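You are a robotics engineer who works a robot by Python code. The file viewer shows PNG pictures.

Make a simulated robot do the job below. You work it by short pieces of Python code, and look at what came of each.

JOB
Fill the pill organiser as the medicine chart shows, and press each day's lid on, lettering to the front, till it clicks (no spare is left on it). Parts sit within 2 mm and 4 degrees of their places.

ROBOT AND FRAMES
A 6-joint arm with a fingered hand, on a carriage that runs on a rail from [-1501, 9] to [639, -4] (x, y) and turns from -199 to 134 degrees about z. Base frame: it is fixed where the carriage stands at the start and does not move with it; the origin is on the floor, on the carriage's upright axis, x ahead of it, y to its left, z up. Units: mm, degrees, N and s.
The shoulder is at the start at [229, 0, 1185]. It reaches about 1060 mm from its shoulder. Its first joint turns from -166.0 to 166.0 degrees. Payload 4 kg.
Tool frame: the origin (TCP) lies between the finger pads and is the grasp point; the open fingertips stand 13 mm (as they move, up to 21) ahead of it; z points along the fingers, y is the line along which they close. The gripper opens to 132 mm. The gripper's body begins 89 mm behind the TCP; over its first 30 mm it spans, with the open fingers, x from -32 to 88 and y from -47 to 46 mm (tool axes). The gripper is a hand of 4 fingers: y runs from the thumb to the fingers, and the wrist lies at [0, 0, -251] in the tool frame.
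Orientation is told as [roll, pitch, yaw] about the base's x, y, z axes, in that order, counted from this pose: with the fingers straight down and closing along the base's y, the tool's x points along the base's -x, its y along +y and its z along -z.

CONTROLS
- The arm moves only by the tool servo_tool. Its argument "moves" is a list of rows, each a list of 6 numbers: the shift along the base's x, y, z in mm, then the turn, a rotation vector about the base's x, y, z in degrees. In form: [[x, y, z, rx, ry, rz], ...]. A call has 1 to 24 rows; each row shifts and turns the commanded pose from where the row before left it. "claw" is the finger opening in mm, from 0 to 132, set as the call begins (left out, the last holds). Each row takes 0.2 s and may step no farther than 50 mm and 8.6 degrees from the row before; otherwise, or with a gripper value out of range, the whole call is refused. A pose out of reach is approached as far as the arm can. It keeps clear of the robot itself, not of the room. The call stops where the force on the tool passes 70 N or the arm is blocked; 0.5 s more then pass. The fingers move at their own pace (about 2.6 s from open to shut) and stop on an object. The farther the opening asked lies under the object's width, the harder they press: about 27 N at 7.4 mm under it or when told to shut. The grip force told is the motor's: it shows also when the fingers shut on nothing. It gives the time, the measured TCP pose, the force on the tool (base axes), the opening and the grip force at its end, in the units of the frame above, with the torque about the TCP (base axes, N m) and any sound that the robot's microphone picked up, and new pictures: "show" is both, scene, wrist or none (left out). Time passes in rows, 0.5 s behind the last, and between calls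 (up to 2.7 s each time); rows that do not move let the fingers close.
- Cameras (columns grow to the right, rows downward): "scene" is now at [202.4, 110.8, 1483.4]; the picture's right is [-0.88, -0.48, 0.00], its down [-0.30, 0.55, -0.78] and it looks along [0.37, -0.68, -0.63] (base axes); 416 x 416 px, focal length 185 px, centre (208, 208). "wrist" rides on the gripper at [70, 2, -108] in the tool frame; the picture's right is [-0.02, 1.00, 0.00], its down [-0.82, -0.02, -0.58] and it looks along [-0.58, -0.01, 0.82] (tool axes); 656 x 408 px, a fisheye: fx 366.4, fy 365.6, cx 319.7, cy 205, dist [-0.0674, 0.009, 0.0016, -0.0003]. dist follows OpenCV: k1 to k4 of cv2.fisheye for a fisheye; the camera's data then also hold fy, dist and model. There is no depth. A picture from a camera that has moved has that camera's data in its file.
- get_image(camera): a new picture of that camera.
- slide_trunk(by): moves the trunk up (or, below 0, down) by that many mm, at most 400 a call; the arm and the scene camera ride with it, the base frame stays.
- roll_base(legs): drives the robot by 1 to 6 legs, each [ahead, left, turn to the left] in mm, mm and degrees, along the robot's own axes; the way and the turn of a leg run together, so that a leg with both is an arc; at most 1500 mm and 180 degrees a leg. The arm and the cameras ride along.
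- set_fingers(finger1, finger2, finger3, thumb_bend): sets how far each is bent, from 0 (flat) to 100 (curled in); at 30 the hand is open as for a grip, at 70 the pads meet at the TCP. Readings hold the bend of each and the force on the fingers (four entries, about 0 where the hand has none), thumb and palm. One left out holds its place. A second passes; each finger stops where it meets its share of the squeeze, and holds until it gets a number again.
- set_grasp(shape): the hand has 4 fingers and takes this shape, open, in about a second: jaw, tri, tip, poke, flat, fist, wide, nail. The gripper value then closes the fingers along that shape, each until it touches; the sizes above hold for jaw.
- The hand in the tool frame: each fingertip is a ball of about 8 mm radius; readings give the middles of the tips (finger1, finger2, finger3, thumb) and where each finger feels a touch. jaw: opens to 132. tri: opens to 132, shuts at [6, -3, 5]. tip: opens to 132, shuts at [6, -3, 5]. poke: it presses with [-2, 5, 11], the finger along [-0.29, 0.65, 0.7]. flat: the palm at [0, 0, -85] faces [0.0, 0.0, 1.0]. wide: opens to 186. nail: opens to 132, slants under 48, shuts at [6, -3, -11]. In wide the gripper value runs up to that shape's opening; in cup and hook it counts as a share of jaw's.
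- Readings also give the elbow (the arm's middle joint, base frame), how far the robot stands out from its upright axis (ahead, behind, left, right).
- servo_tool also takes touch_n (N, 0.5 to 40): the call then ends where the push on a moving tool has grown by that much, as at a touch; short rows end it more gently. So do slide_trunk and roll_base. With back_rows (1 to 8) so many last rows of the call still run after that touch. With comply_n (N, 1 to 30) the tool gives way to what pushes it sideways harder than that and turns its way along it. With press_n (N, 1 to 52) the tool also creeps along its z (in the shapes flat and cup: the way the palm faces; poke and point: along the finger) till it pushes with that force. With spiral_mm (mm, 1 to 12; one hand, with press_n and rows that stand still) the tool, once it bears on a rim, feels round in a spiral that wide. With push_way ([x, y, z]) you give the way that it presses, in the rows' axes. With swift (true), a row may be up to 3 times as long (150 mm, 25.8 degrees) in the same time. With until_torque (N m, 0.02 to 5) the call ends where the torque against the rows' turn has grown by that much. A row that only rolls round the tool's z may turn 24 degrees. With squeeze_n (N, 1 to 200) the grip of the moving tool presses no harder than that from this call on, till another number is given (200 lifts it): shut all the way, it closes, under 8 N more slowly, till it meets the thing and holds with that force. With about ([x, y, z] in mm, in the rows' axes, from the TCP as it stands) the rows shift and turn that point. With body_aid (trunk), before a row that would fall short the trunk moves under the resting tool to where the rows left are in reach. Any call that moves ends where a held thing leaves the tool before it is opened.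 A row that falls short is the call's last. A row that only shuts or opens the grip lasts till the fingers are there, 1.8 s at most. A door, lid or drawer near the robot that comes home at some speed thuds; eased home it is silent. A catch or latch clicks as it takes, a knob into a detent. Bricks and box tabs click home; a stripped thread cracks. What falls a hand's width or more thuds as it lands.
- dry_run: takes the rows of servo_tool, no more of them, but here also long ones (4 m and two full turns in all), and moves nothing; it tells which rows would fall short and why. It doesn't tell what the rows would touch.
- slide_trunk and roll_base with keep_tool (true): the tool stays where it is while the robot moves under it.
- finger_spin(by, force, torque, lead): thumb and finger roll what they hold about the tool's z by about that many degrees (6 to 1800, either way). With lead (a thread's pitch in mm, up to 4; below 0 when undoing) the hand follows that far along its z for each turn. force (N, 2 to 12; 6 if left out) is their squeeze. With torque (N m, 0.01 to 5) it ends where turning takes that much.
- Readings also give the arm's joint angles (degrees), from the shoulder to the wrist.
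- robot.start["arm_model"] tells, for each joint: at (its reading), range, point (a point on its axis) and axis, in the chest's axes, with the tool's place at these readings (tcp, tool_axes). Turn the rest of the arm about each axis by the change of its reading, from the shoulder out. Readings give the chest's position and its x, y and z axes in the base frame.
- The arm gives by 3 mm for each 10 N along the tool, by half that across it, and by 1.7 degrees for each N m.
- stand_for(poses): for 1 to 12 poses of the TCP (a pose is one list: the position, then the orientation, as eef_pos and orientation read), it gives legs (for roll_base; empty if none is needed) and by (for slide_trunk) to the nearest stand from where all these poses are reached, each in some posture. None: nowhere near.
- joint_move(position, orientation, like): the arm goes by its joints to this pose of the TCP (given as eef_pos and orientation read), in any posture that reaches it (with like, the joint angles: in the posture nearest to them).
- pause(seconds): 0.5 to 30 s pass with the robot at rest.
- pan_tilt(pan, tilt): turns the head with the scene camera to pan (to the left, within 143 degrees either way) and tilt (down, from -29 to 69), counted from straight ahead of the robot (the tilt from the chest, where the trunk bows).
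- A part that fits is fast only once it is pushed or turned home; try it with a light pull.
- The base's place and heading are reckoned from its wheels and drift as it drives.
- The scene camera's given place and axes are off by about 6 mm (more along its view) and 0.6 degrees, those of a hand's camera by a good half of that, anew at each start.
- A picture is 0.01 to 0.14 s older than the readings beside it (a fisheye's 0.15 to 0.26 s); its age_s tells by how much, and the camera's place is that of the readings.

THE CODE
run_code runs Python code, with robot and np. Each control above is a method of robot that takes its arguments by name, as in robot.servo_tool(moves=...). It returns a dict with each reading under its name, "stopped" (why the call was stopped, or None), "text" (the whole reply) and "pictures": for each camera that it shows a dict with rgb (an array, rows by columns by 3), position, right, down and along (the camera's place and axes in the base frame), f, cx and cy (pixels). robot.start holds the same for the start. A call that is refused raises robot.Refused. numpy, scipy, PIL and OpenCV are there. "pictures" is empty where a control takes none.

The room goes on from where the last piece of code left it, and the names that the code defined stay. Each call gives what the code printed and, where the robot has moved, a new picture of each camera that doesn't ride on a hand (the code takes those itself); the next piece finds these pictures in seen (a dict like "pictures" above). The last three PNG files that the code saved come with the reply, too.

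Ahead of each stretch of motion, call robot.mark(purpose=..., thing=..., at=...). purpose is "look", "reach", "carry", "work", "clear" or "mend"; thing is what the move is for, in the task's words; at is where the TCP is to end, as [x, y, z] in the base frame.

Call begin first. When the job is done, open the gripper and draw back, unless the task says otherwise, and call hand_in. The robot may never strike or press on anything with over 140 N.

Request:
begin()

```text
The code runs in /workdir/runs/start0.
time_s: 0.0
eef_pos: [284.8, -431.5, 1075.4]
orientation: [0.1, 0.1, -0.1]
wrist_force: [-0.4, -0.1, -0.1]
moment: [-0.04, -0.02, 0.01]
opening: 131.7
grip_force: 0.1
shape: jaw
bend: [30.0, 30.0, 30.0, 30.0]
finger forces: [0.0, 0.1, 0.0, 0.0, 0.0, 0.0]
fingertips: [[18.1, 73.4, 5.6], [-17.7, 74.6, 4.6], [-17.9, -74.2, 4.6], [19.0, -74.4, 5.1]]
joint angles: [82.7, 16.0, 0.0, 122.4, -0.2, 41.6, -172.5]
elbow: [249.2, -154.2, 1582.7]
trunk travel left (down, up): [-500.0, 129.0]
robot x, y, heading: [2.6, -1.9, 0.0]
stands out: [869.0, 1732.0, 238.0, 514.0]
chest position: [229.3, 0.8, 1184.8]
chest axes: [[1.0, 0.0, 0.0], [0.0, 1.0, 0.0], [0.0, 0.0, 1.0]]
head pan, tilt: [-61.5, 39.1]
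at 0 s; pictures: scene
```

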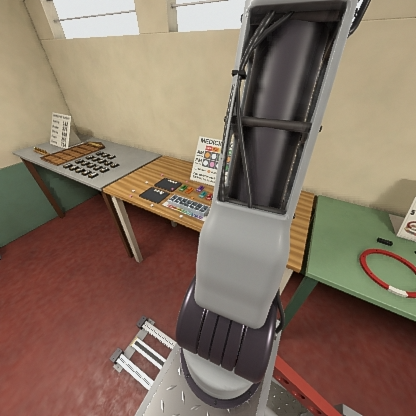

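```python
import numpy as np, cv2, json
from PIL import Image
for k,v in robot.start.items():
    if k not in ('pictures','text'): print(k, v)
for k,v in robot.start['pictures'].items():
    print(k,{a:b for a,b in v.items() if a!='rgb'})
r=robot.get_image(camera='wrist')
print(r['text'])
w=r['pictures']['wrist']
print({a:b for a,b in w.items() if a!='rgb'})
Image.fromarray(w['rgb']).resize((1312,816),Image.LANCZOS).save('w.png')
s=robot.start['pictures']['scene']
Image.fromarray(s['rgb']).crop((90,110,260,280)).resize((1020,1020),Image.LANCZOS).save('s.png')
```

```text
stopped None
time_s 0.0
eef_pos [284.8, -431.5, 1075.4]
orientation [0.1, 0.1, -0.1]
wrist_force [-0.4, -0.1, -0.1]
moment [-0.04, -0.02, 0.01]
opening 131.7
grip_force 0.1
shape jaw
bend [30.0, 30.0, 30.0, 30.0]
finger forces [0.0, 0.1, 0.0, 0.0, 0.0, 0.0]
fingertips [[18.1, 73.4, 5.6], [-17.7, 74.6, 4.6], [-17.9, -74.2, 4.6], [19.0, -74.4, 5.1]]
joint angles [82.7, 16.0, 0.0, 122.4, -0.2, 41.6, -172.5]
elbow [249.2, -154.2, 1582.7]
trunk travel left (down, up) [-500.0, 129.0]
robot x, y, heading [2.6, -1.9, 0.0]
stands out [869.0, 1732.0, 238.0, 514.0]
chest position [229.3, 0.8, 1184.8]
chest axes [[1.0, 0.0, 0.0], [0.0, 1.0, 0.0], [0.0, 0.0, 1.0]]
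head pan, tilt [-61.5, 39.1]
arm_model {'at': [82.68, 15.98, 0.0, 122.44, -0.19, 41.58, -172.46], 'range': [[-164.0, 164.0], [-84.0, 118.0], [0.0, 0.0], [2.0, 147.0], [-164.0, 164.0], [-115.0, 115.0], [-172.0, 172.0]], 'point': [[0.0, 0.0, -162.5], [0.0, 0.0, 0.0], [4.5, -34.7, 122.3], [19.8, -154.0, 396.6], [33.8, -262.9, 333.2], [55.4, -431.2, 141.9], [55.3, -431.2, 71.9]], 'axis': [[0.0, 0.0, -1.0], [0.9918, 0.1275, 0.0], [0.0, 0.0, 0.0], [0.9918, 0.1275, 0.0], [0.0846, -0.6582, -0.7481], [0.9915, 0.1299, -0.0022], [-0.0022, -0.0003, -1.0]], 'slides': [False, False, False, False, False, False, False], 'tcp': [54.9, -431.2, -109.4], 'tool_axes': [[-1.0, 0.0013, 0.0022], [0.0013, 1.0, -0.0003], [-0.0022, -0.0003, -1.0]]}
scene {'position': array([ 202.4,  110.8, 1483.4]), 'right': array([-0.8787, -0.4774,  0.    ]), 'down': array([-0.3014,  0.5547, -0.7755]), 'along': array([ 0.3702, -0.6815, -0.6313]), 'f': 184.9, 'cx': 208.0, 'cy': 208.0, 'age_s': 0.049}
wrist {'position': array([ 215.6, -428.9, 1182.4]), 'right': array([ 2.600e-02,  9.996e-01, -1.000e-04]), 'down': array([ 0.818 , -0.0212,  0.5748]), 'along': array([ 0.5746, -0.0149, -0.8183]), 'f': 366.4, 'cx': 319.7, 'cy': 205.0, 'fy': 365.6, 'dist': array([-0.0674,  0.009 ,  0.0016, -0.0003]), 'model': 'fisheye', 'age_s': 0.231}
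taken
{'position': array([ 215.6, -428.9, 1182.4]), 'right': array([ 2.600e-02,  9.996e-01, -1.000e-04]), 'down': array([ 0.818 , -0.0212,  0.5748]), 'along': array([ 0.5746, -0.0149, -0.8183]), 'f': 366.4, 'cx': 319.7, 'cy': 205.0, 'fy': 365.6, 'dist': array([-0.0674,  0.009 ,  0.0016, -0.0003]), 'model': 'fisheye', 'age_s': 0.231}
at 0 s; pictures: w.png, s.png
```

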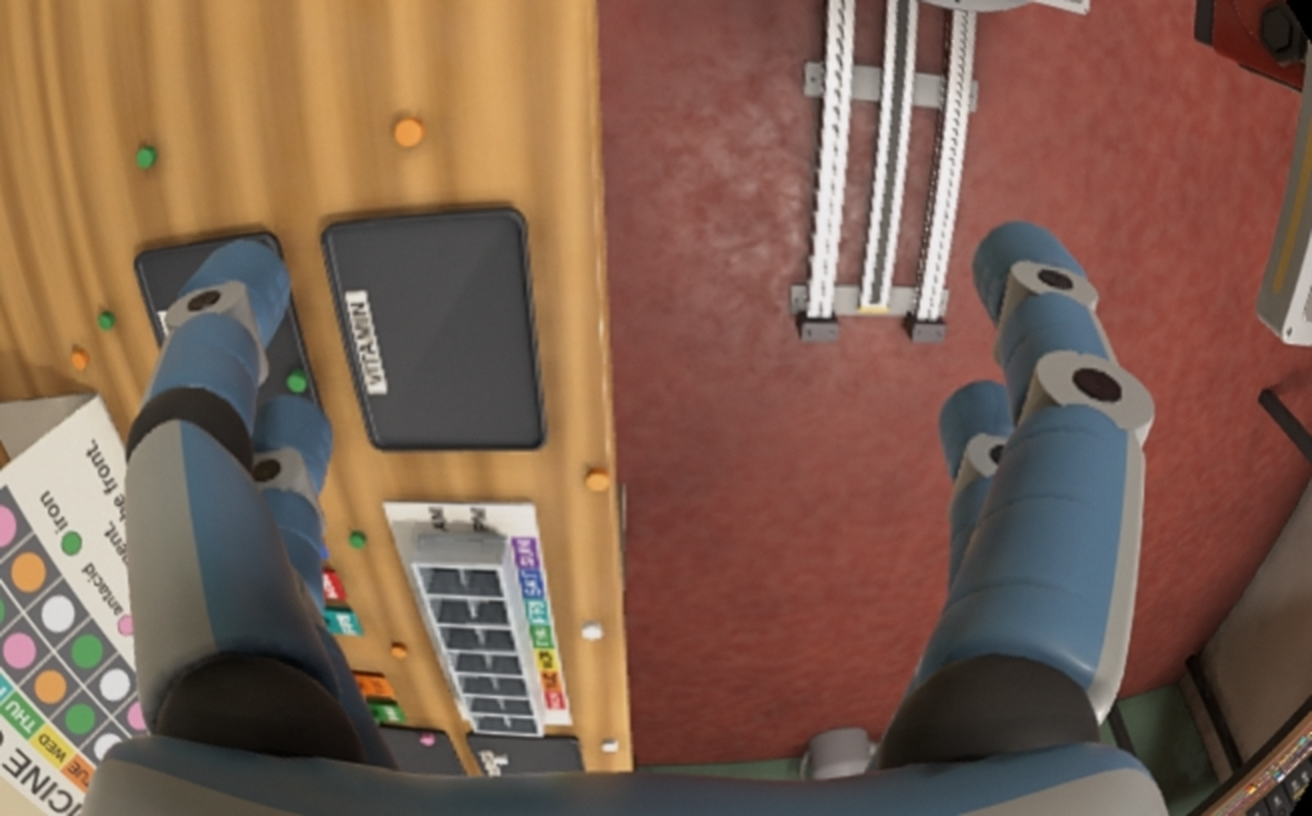

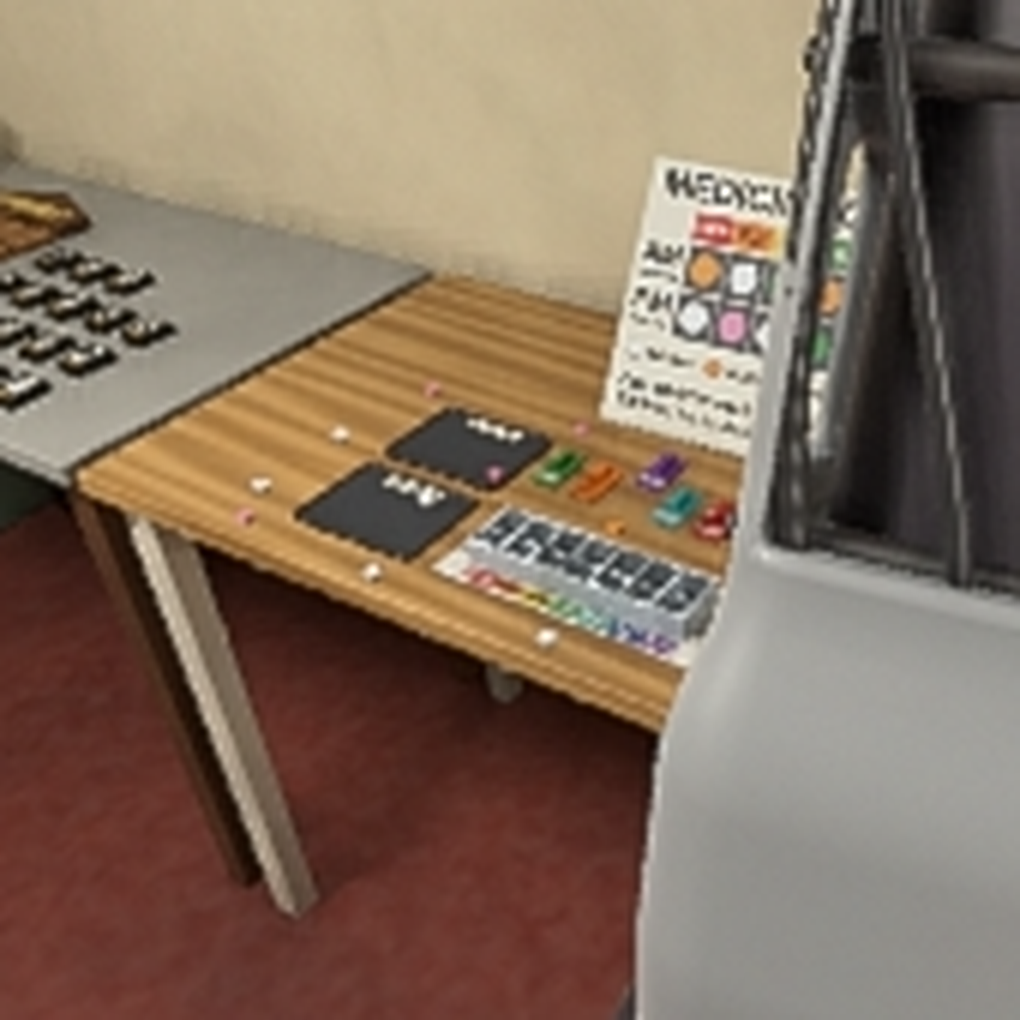

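```python
from scipy.spatial.transform import Rotation as Rot
import pickle, os
def ray(p,u,v):
    if p.get('model')=='fisheye':
        x=(u-p['cx'])/p['f']; y=(v-p['cy'])/p['fy']
        td=np.hypot(x,y); th=td; k=p['dist']
        for _ in range(20):
            t2=th*th
            f=th*(1+k[0]*t2+k[1]*t2**2+k[2]*t2**3+k[3]*t2**4)-td
            df=1+3*k[0]*t2+5*k[1]*t2**2+7*k[2]*t2**3+9*k[3]*t2**4
            th-=f/df
        s=np.sin(th)/td if td>1e-9 else 1
        d=x*s*p['right']+y*s*p['down']+np.cos(th)*p['along']
    else:
        d=(u-p['cx'])/p['f']*p['right']+(v-p['cy'])/p['f']*p['down']+p['along']
    return d/np.linalg.norm(d)
def proj(p,P):
    P=np.asarray(P,float); D=P-p['position']
    x=D@p['right']; y=D@p['down']; z=D@p['along']
    if p.get('model')=='fisheye':
        r=np.hypot(x,y); th=np.arctan2(r,z); k=p['dist']; t2=th*th
        td=th*(1+k[0]*t2+k[1]*t2**2+k[2]*t2**3+k[3]*t2**4)
        s=td/np.maximum(r,1e-9)
        return np.stack([p['cx']+p['f']*x*s,p['cy']+p['fy']*y*s],-1)
    return np.stack([p['cx']+p['f']*x/z,p['cy']+p['f']*y/z],-1)
def onz(p,u,v,z):
    d=ray(p,u,v); return p['position']+d*(z-p['position'][2])/d[2]
def tri(obs):
    A=np.zeros((3,3));b=np.zeros(3)
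    for p,u,v in obs:
        d=ray(p,u,v);M=np.eye(3)-np.outer(d,d);A+=M;b+=M@p['position']
    P=np.linalg.solve(A,b)
    return P,[np.round(proj(p,P)-[u,v],1) for p,u,v in obs]
def ortho(p,x0,x1,y0,y1,z,s=3):
    # view as the reader at the table: picture right = -x, up = -y
    xs=x1-(np.arange(int((x1-x0)*s))+.5)/s; ys=y0+(np.arange(int((y1-y0)*s))+.5)/s
    X,Y=np.meshgrid(xs,ys)
    uv=proj(p,np.stack([X,Y,np.full_like(X,z)],-1)).astype(np.float32)
    return cv2.remap(p['rgb'],uv[...,0],uv[...,1],cv2.INTER_CUBIC)
def grid(im,x0,x1,y0,y1,s,step=50):
    im=im.copy()
    for x in range(int(np.ceil(x0/step))*step,int(x1)+1,step):
        u=int((x1-x)*s); cv2.line(im,(u,0),(u,12),(255,0,0),1); cv2.putText(im,str(x),(u+2,24),0,.45,(255,0,0),1)
        for y in range(int(np.ceil(y0/step))*step,int(y1)+1,step):
            cv2.drawMarker(im,(u,int((y-y0)*s)),(0,255,255),0,7,1)
    for y in range(int(np.ceil(y0/step))*step,int(y1)+1,step):
        v=int((y-y0)*s); cv2.line(im,(0,v),(12,v),(255,0,0),1); cv2.putText(im,str(y),(14,v+4),0,.45,(255,0,0),1)
    return im
def save(im,n): Image.fromarray(im).save(n)
W0=w;S0=s
for a,b in [((592,631),(547,636)),((609,745),(373,571)),((398,650),(614,526)),((428,739),(494,474))]:
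    print(tri([(W0,a[0]/2-.25,a[1]/2-.25),(S0,90+b[0]/6-.5,110+b[1]/6-.5)]))
```

```text
(array([ 692.6184545 , -480.64114461,  816.33886902]), [array([-0.1,  0.4]), array([0. , 0.1])])
(array([ 897.34678294, -478.96304242,  815.4970549 ]), [array([-0.1,  0.4]), array([0. , 0.1])])
(array([ 736.59603136, -661.94604247,  810.78580275]), [array([ 0.2, -0.3]), array([-0. , -0.1])])
(array([ 899.46783991, -674.70850377,  816.37236339]), [array([ 0.1, -0.1]), array([ 0. , -0.1])])
at 0 s; pictures: none, as the robot has not moved
```

```python
B=(150,1250,-1000,-400)
save(grid(ortho(W0,*B,812,1.3),*B,1.3),'a.png')
save(grid(ortho(S0,*B,812,1.3),*B,1.3),'b.png')
save(cv2.resize(np.ascontiguousarray(W0['rgb'][180:408,0:130][::-1,::-1]),None,fx=5,fy=5,interpolation=cv2.INTER_CUBIC),'c.png')
```

```text
at 0 s; pictures: a.png, b.png, c.png
```

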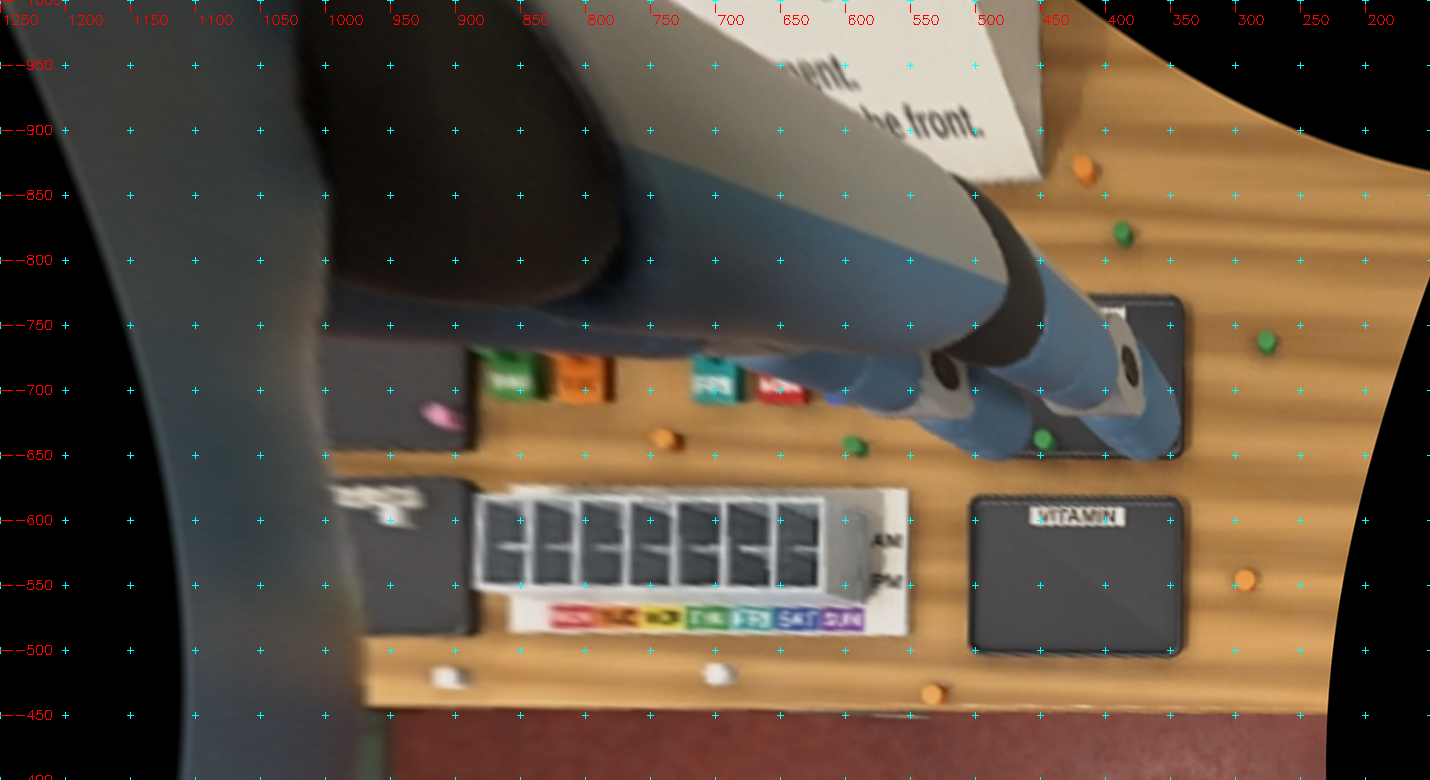

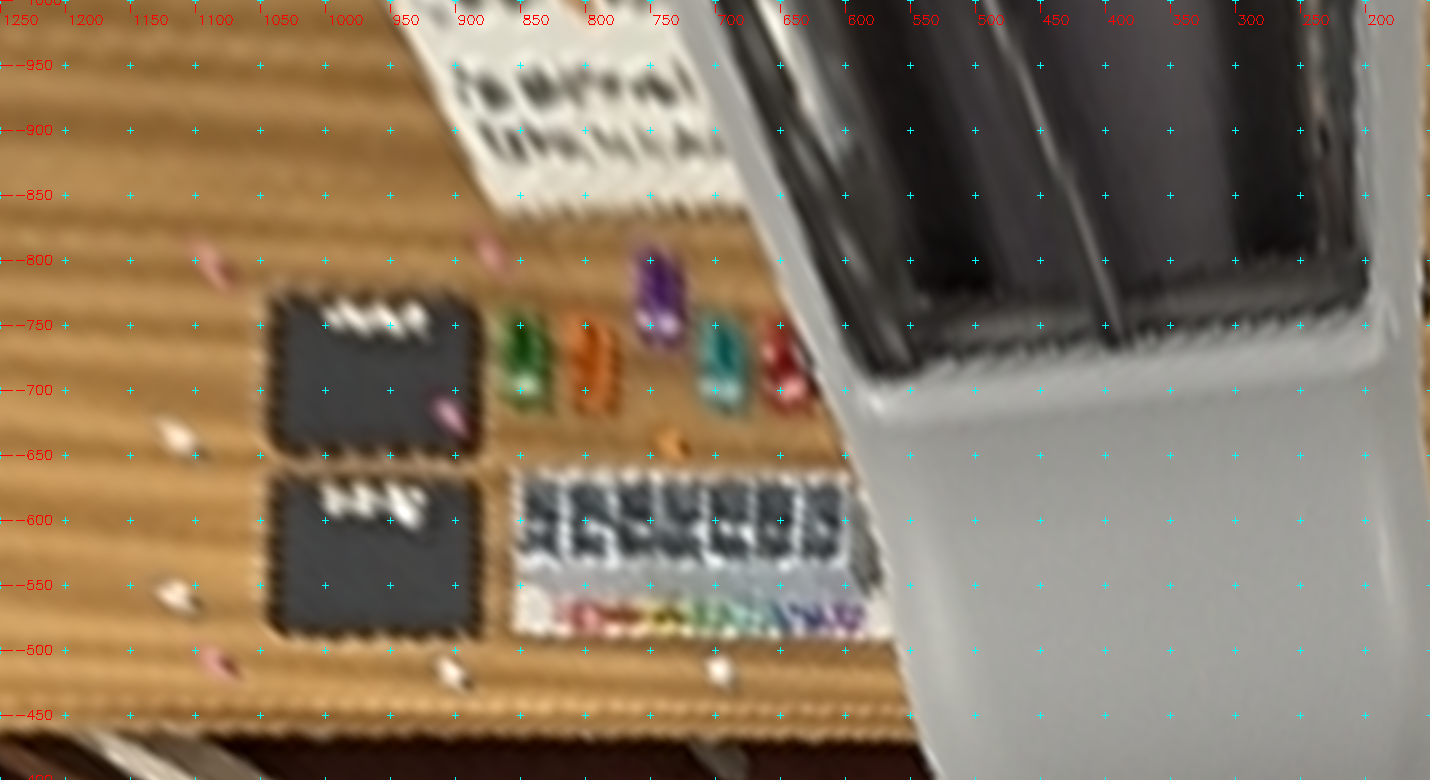

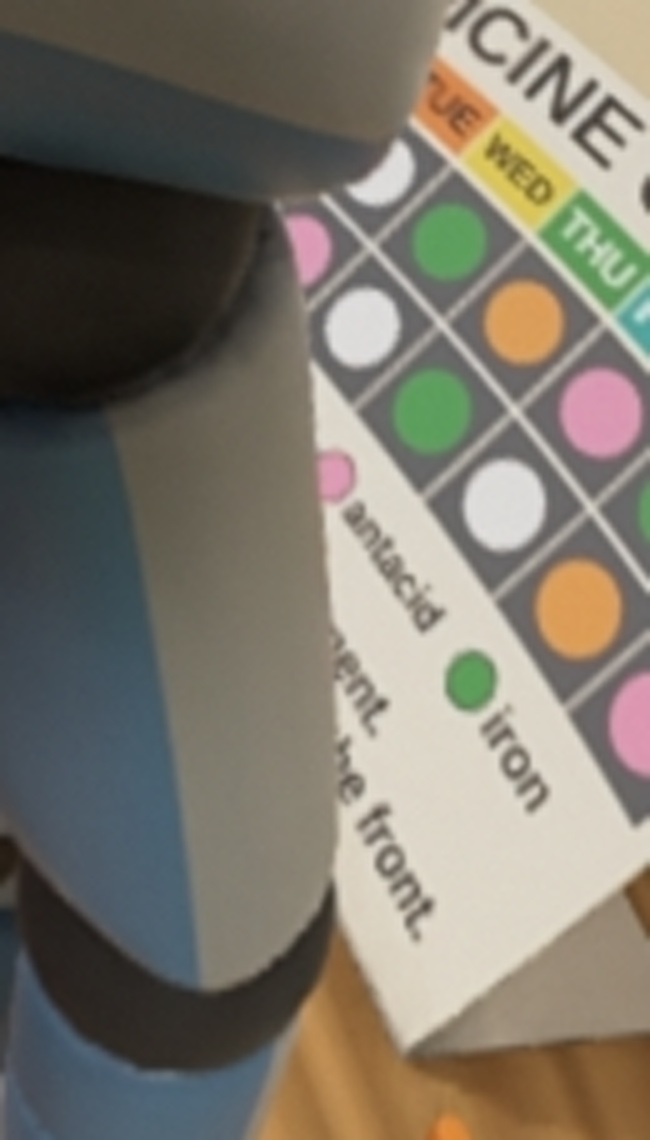

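```python
P=[[533,-467],[292,-554],[276,-737],[387,-820],[875,-803],[1113,-663],[1083,-490],[697,-480]]
r=robot.stand_for(poses=[[x,y,825,0,0,-90] for x,y in P]+[[700,-480,950,0,0,-90]])
print(r['text'])
```

```text
legs: [[305.9, -1.9, 0.0], [0.0, 0.0, -30.0]]
by: -200.0
at 0 s; pictures: scene
```

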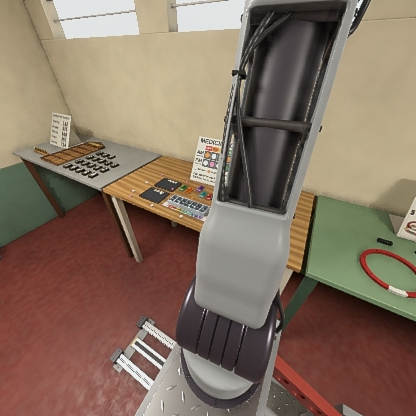

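```python
robot.mark(purpose='reach',thing='pill organiser and pills',at=[420,-510,1075])
r=robot.roll_base(legs=[[520,-3.2,0],[0,0,-45]])
print(r['text'])
S1=r['pictures']['scene']
W1=robot.get_image(camera='wrist')['pictures']['wrist']
def up(p,f=2): return cv2.resize(p['rgb'],None,fx=f,fy=f,interpolation=cv2.INTER_CUBIC)
save(up(W1),'w.png')
```

```text
time_s: 5.0
eef_pos: [416.8, -508.5, 1076.2]
orientation: [0.0, 0.0, -45.2]
wrist_force: [-0.5, 0.5, 0.2]
moment: [0.01, -0.02, -0.01]
opening: 131.7
grip_force: 0.1
shape: jaw
bend: [30.0, 30.0, 30.0, 30.0]
finger forces: [0.0, 0.1, 0.0, 0.0, 0.0, 0.1]
fingertips: [[18.1, 73.4, 5.6], [-17.7, 74.6, 4.6], [-17.9, -74.2, 4.6], [19.0, -74.4, 5.1]]
joint angles: [82.7, 16.0, 0.0, 122.4, -0.1, 41.6, -172.6]
elbow: [587.8, -285.5, 1581.2]
trunk travel left (down, up): [-500.0, 129.0]
robot x, y, heading: [519.3, -2.0, -45.4]
stands out: [339.0, 1691.0, 337.0, 1679.0]
chest position: [684.0, -165.1, 1184.4]
chest axes: [[0.7058, -0.7085, 0.0], [0.7085, 0.7058, 0.0], [0.0, 0.0, 1.0]]
head pan, tilt: [-61.5, 39.1]
at 5 s; pictures: scene, w.png
```

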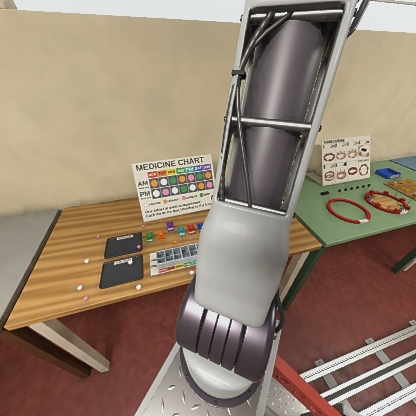

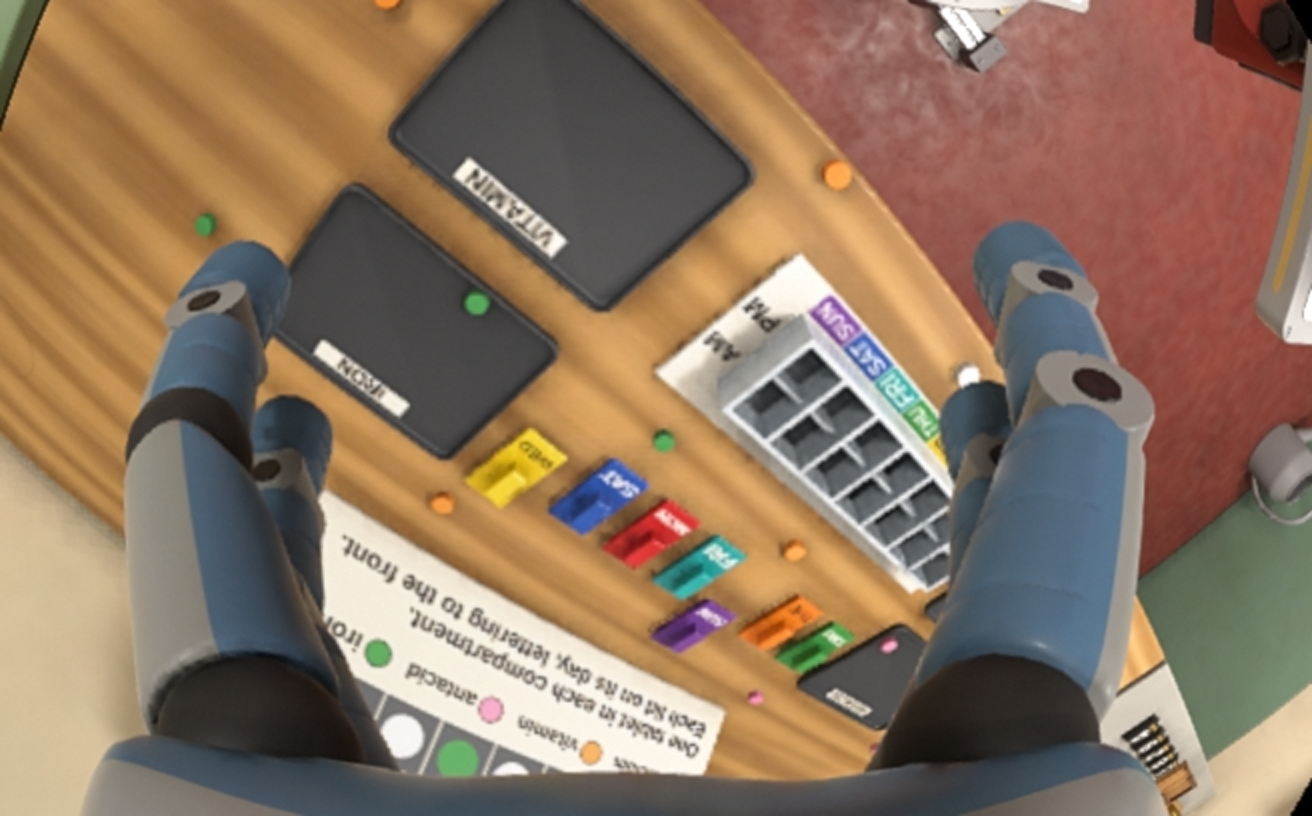

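```python
save(cv2.resize(S1['rgb'][145:230,125:225],None,fx=10,fy=10,interpolation=cv2.INTER_CUBIC),'c.png')
save(grid(ortho(W1,*B,812,1.3),*B,1.3),'a.png')
save(grid(ortho(S1,*B,812,1.3),*B,1.3),'b.png')
```

```text
at 5 s; pictures: c.png, a.png, b.png
```

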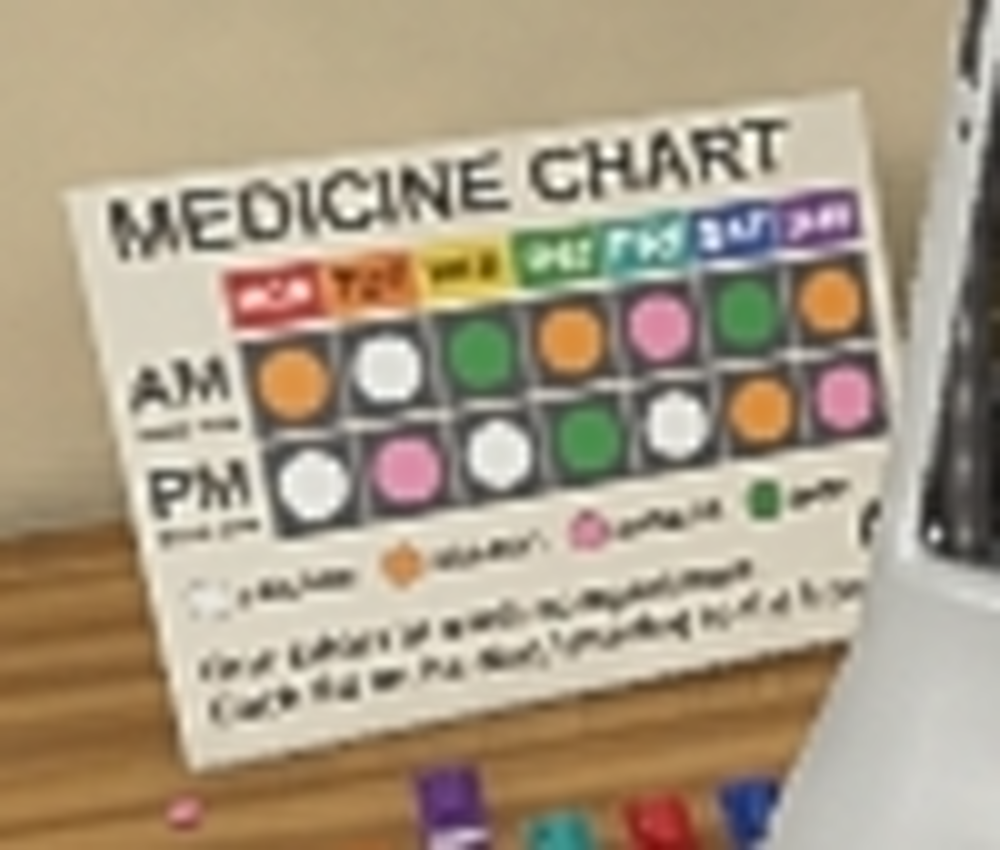

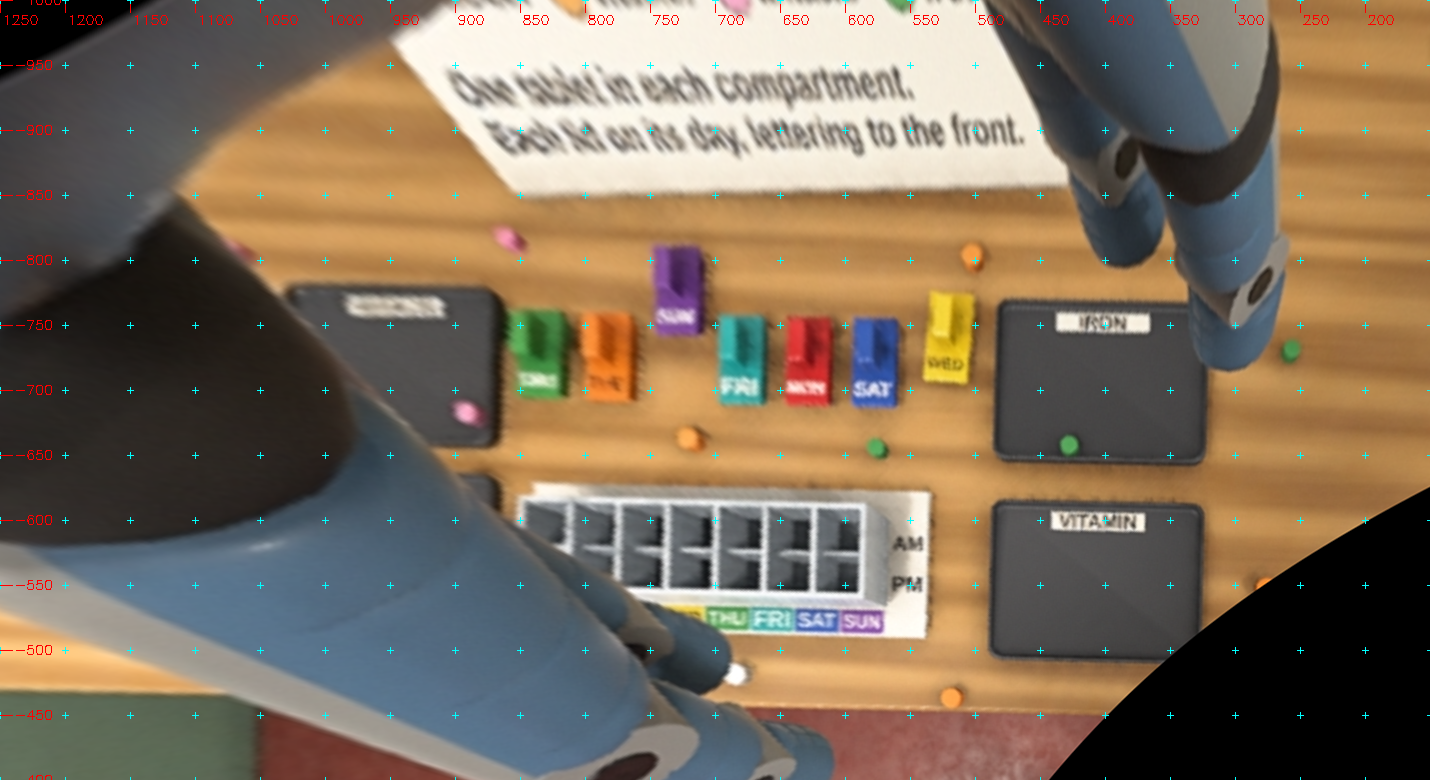

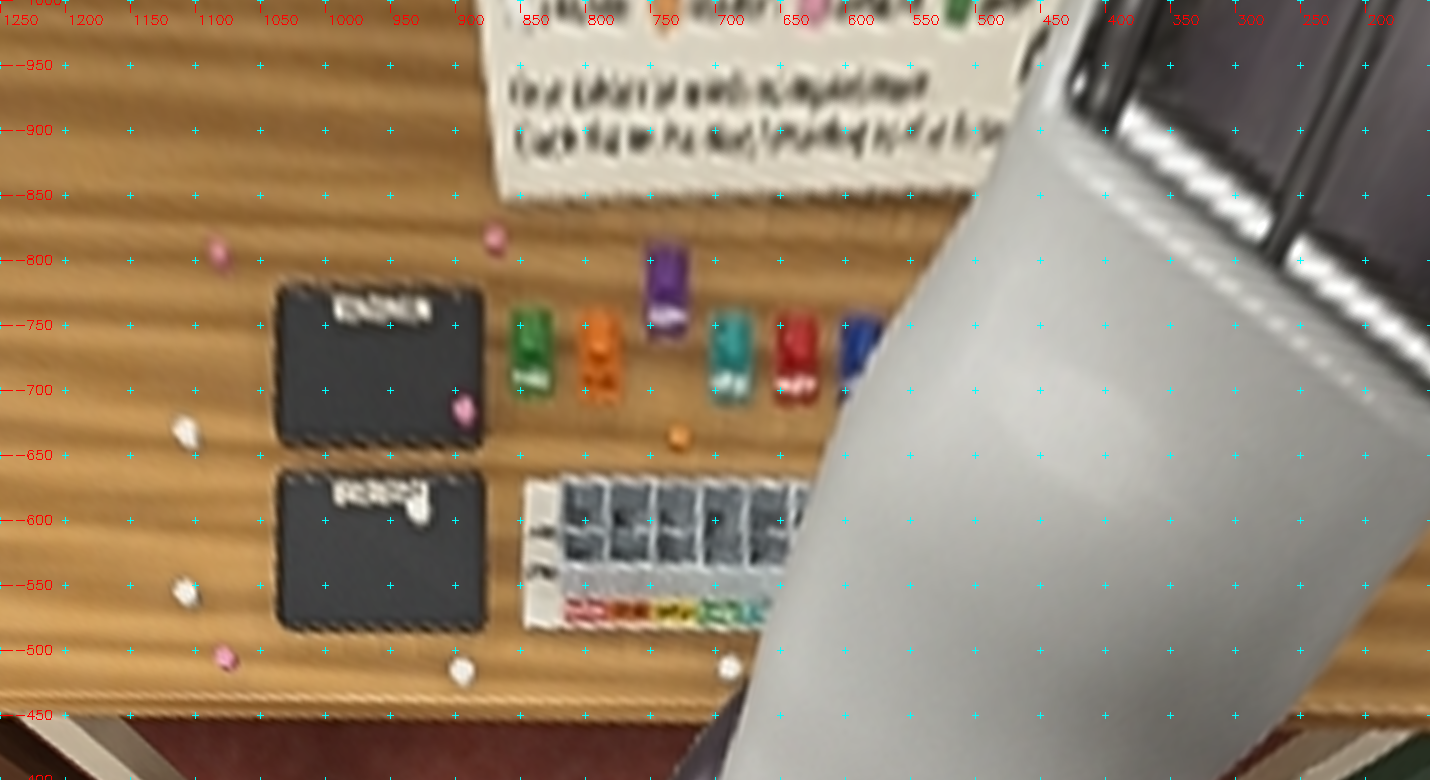

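```python
LOG=[]
state={'r':r}
def Rm(o): return Rot.from_euler('xyz',o,degrees=True).as_matrix()@np.diag([-1,1,-1.])
def brief(r):
    print('t',r['time_s'],'pos',r['eef_pos'],'ori',r['orientation'],'F',r['wrist_force'],'open',r['opening'],'grip',r['grip_force'],'stop',r['stopped'], {k:v for k,v in r.items() if 'sound' in k or 'mean' in k})
def servo(**k):
    r=robot.servo_tool(**k); state['r']=r; LOG.append((k,{a:b for a,b in r.items() if a!='pictures'})); return r
def pic():
    p=robot.get_image(camera='wrist')['pictures']['wrist']; p=dict(p); p['r']={a:b for a,b in state['r'].items() if a!='pictures'}; return p
W1=dict(W1); W1['r']={a:b for a,b in r.items() if a!='pictures'}
robot.mark(purpose='reach',thing='orange vitamin tablet',at=[519,-464,930])
r=robot.set_grasp(shape='nail'); state['r']=r
print(r['text'])
p0=np.array(r['eef_pos']); tgt=np.array([519,-462,930.])
n=8
s=np.diff((1-np.cos(np.linspace(0,np.pi,n+1)))/2*.6+.4*np.linspace(0,1,n+1))
rows=[list((tgt-p0)*a)+[0,0,(-90-r['orientation'][2])*a] for a in s]
r=servo(moves=rows,claw=28)
print(r['text'])
W2=pic(); save(up(W2),'w.png')
```

```text
time_s: 5.8
eef_pos: [417.3, -508.5, 1076.2]
orientation: [0.0, 0.1, -45.1]
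wrist_force: [0.1, -0.2, -0.2]
moment: [0.0, 0.02, -0.02]
opening: 131.7
grip_force: 0.0
shape: nail
bend: [30.0, 30.0, 30.0, 30.0]
finger forces: [0.0, 0.0, 0.0, 0.1, 0.1, 0.1]
fingertips: [[18.1, 73.4, 5.6], [-17.7, 74.6, 4.6], [-17.9, -74.2, 4.6], [19.0, -74.4, 5.1]]
joint angles: [82.7, 16.0, 0.0, 122.4, -0.2, 41.6, -172.5]
elbow: [587.8, -285.5, 1581.2]
trunk travel left (down, up): [-500.0, 129.0]
robot x, y, heading: [519.3, -2.0, -45.4]
stands out: [339.0, 1692.0, 337.0, 1678.0]
chest position: [684.2, -165.0, 1184.4]
chest axes: [[0.7062, -0.708, 0.0], [0.708, 0.7062, 0.0], [0.0, 0.0, 1.0]]
head pan, tilt: [-61.5, 39.1]
time_s: 7.9
eef_pos: [518.2, -463.2, 930.1]
orientation: [0.1, 0.3, -90.0]
wrist_force: [0.0, 0.8, -0.3]
moment: [0.01, -0.01, 0.03]
opening: 28.4
grip_force: 0.0
shape: nail
bend: [66.0, 66.0, 66.0, 44.0]
finger forces: [0.0, 0.0, 0.0, 0.0, 0.0, 0.0]
fingertips: [[18.9, 21.7, -11.2], [-17.9, 22.8, -11.2], [-17.8, -22.3, -10.6], [17.4, -26.8, -10.6]]
joint angles: [74.1, 27.4, 0.0, 141.9, -0.2, 10.9, -119.0]
elbow: [570.9, -368.1, 1544.3]
joints allow a turn about the tool's z of: [290.0, -50.0]
trunk travel left (down, up): [-500.0, 129.0]
robot x, y, heading: [519.3, -2.0, -45.4]
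stands out: [393.0, 1692.0, 337.0, 1678.0]
chest position: [684.2, -165.0, 1184.4]
chest axes: [[0.7062, -0.708, 0.0], [0.708, 0.7062, 0.0], [0.0, 0.0, 1.0]]
head pan, tilt: [-61.5, 39.1]
at 8 s; pictures: scene, w.png
```

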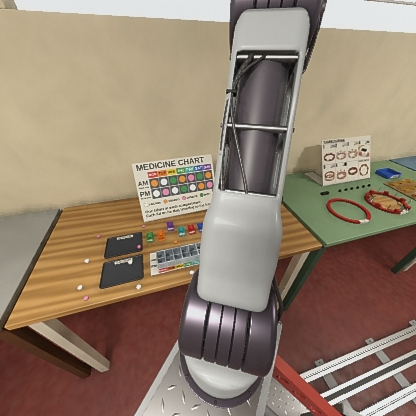

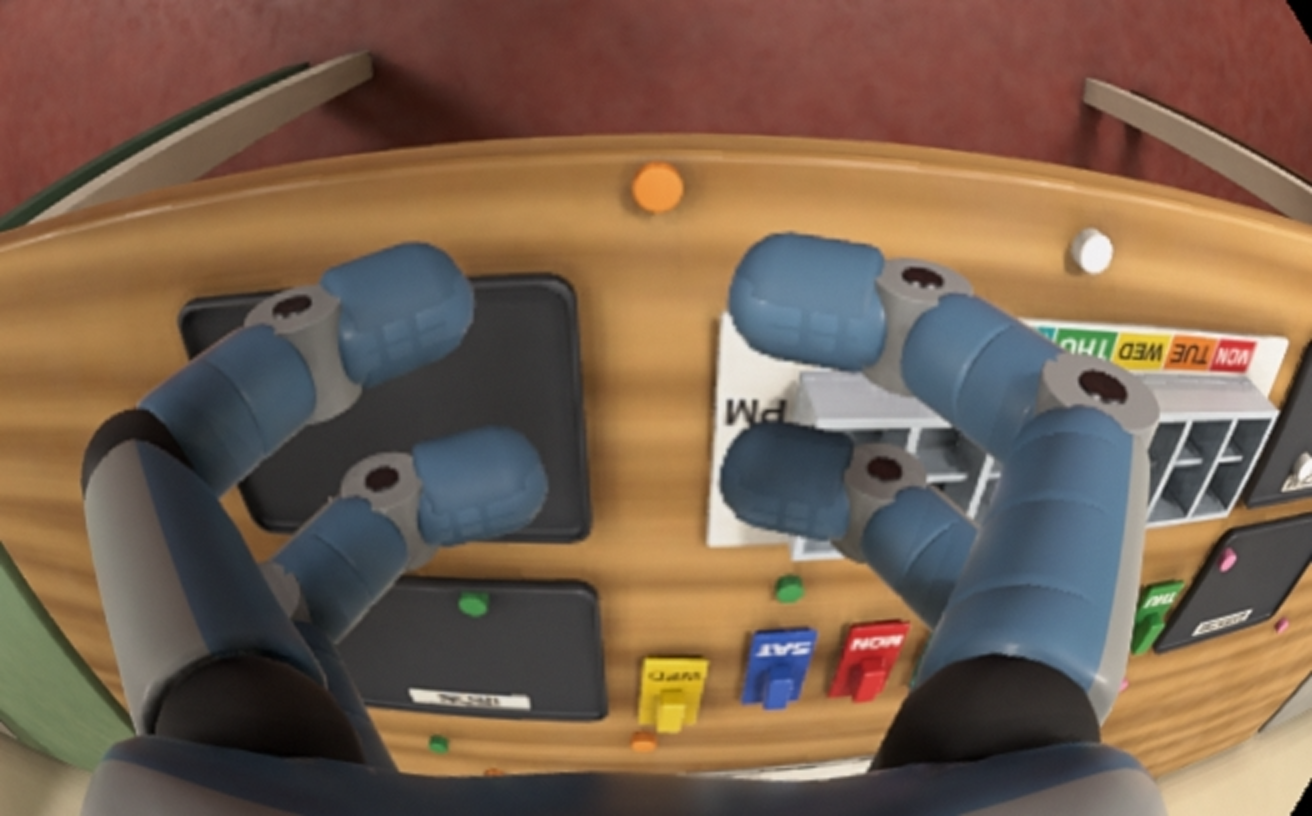

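```python
r=robot.get_image(camera='wrist'); print({k:v for k,v in r.items() if k!='pictures'})
W2b=pic()
def crop(p,u0,v0,u1,v1,f=8):
    im=cv2.resize(p['rgb'][v0:v1,u0:u1],None,fx=f,fy=f,interpolation=cv2.INTER_CUBIC)
    return im
def cropg(p,u0,v0,u1,v1,f=8,st=10):
    im=crop(p,u0,v0,u1,v1,f).copy()
    for u in range((u0//st+1)*st,u1,st):
        x=int((u-u0+.5)*f); cv2.line(im,(x,0),(x,8),(255,0,0),1); cv2.putText(im,str(u),(x-12,20),0,.4,(255,0,0),1)
    for v in range((v0//st+1)*st,v1,st):
        y=int((v-v0+.5)*f); cv2.line(im,(0,y),(8,y),(255,0,0),1); cv2.putText(im,str(v),(10,y+4),0,.4,(255,0,0),1)
    return im
save(cropg(W2b,130,70,500,300,4,20),'a.png')
save(cropg(W2b,500,100,656,300,6),'b.png')
save(cropg(W1,220,120,500,350,5,20),'c.png')
```

```text
{'stopped': None, 'text': 'taken', 'taken': ''}
at 8 s; pictures: a.png, b.png, c.png
```

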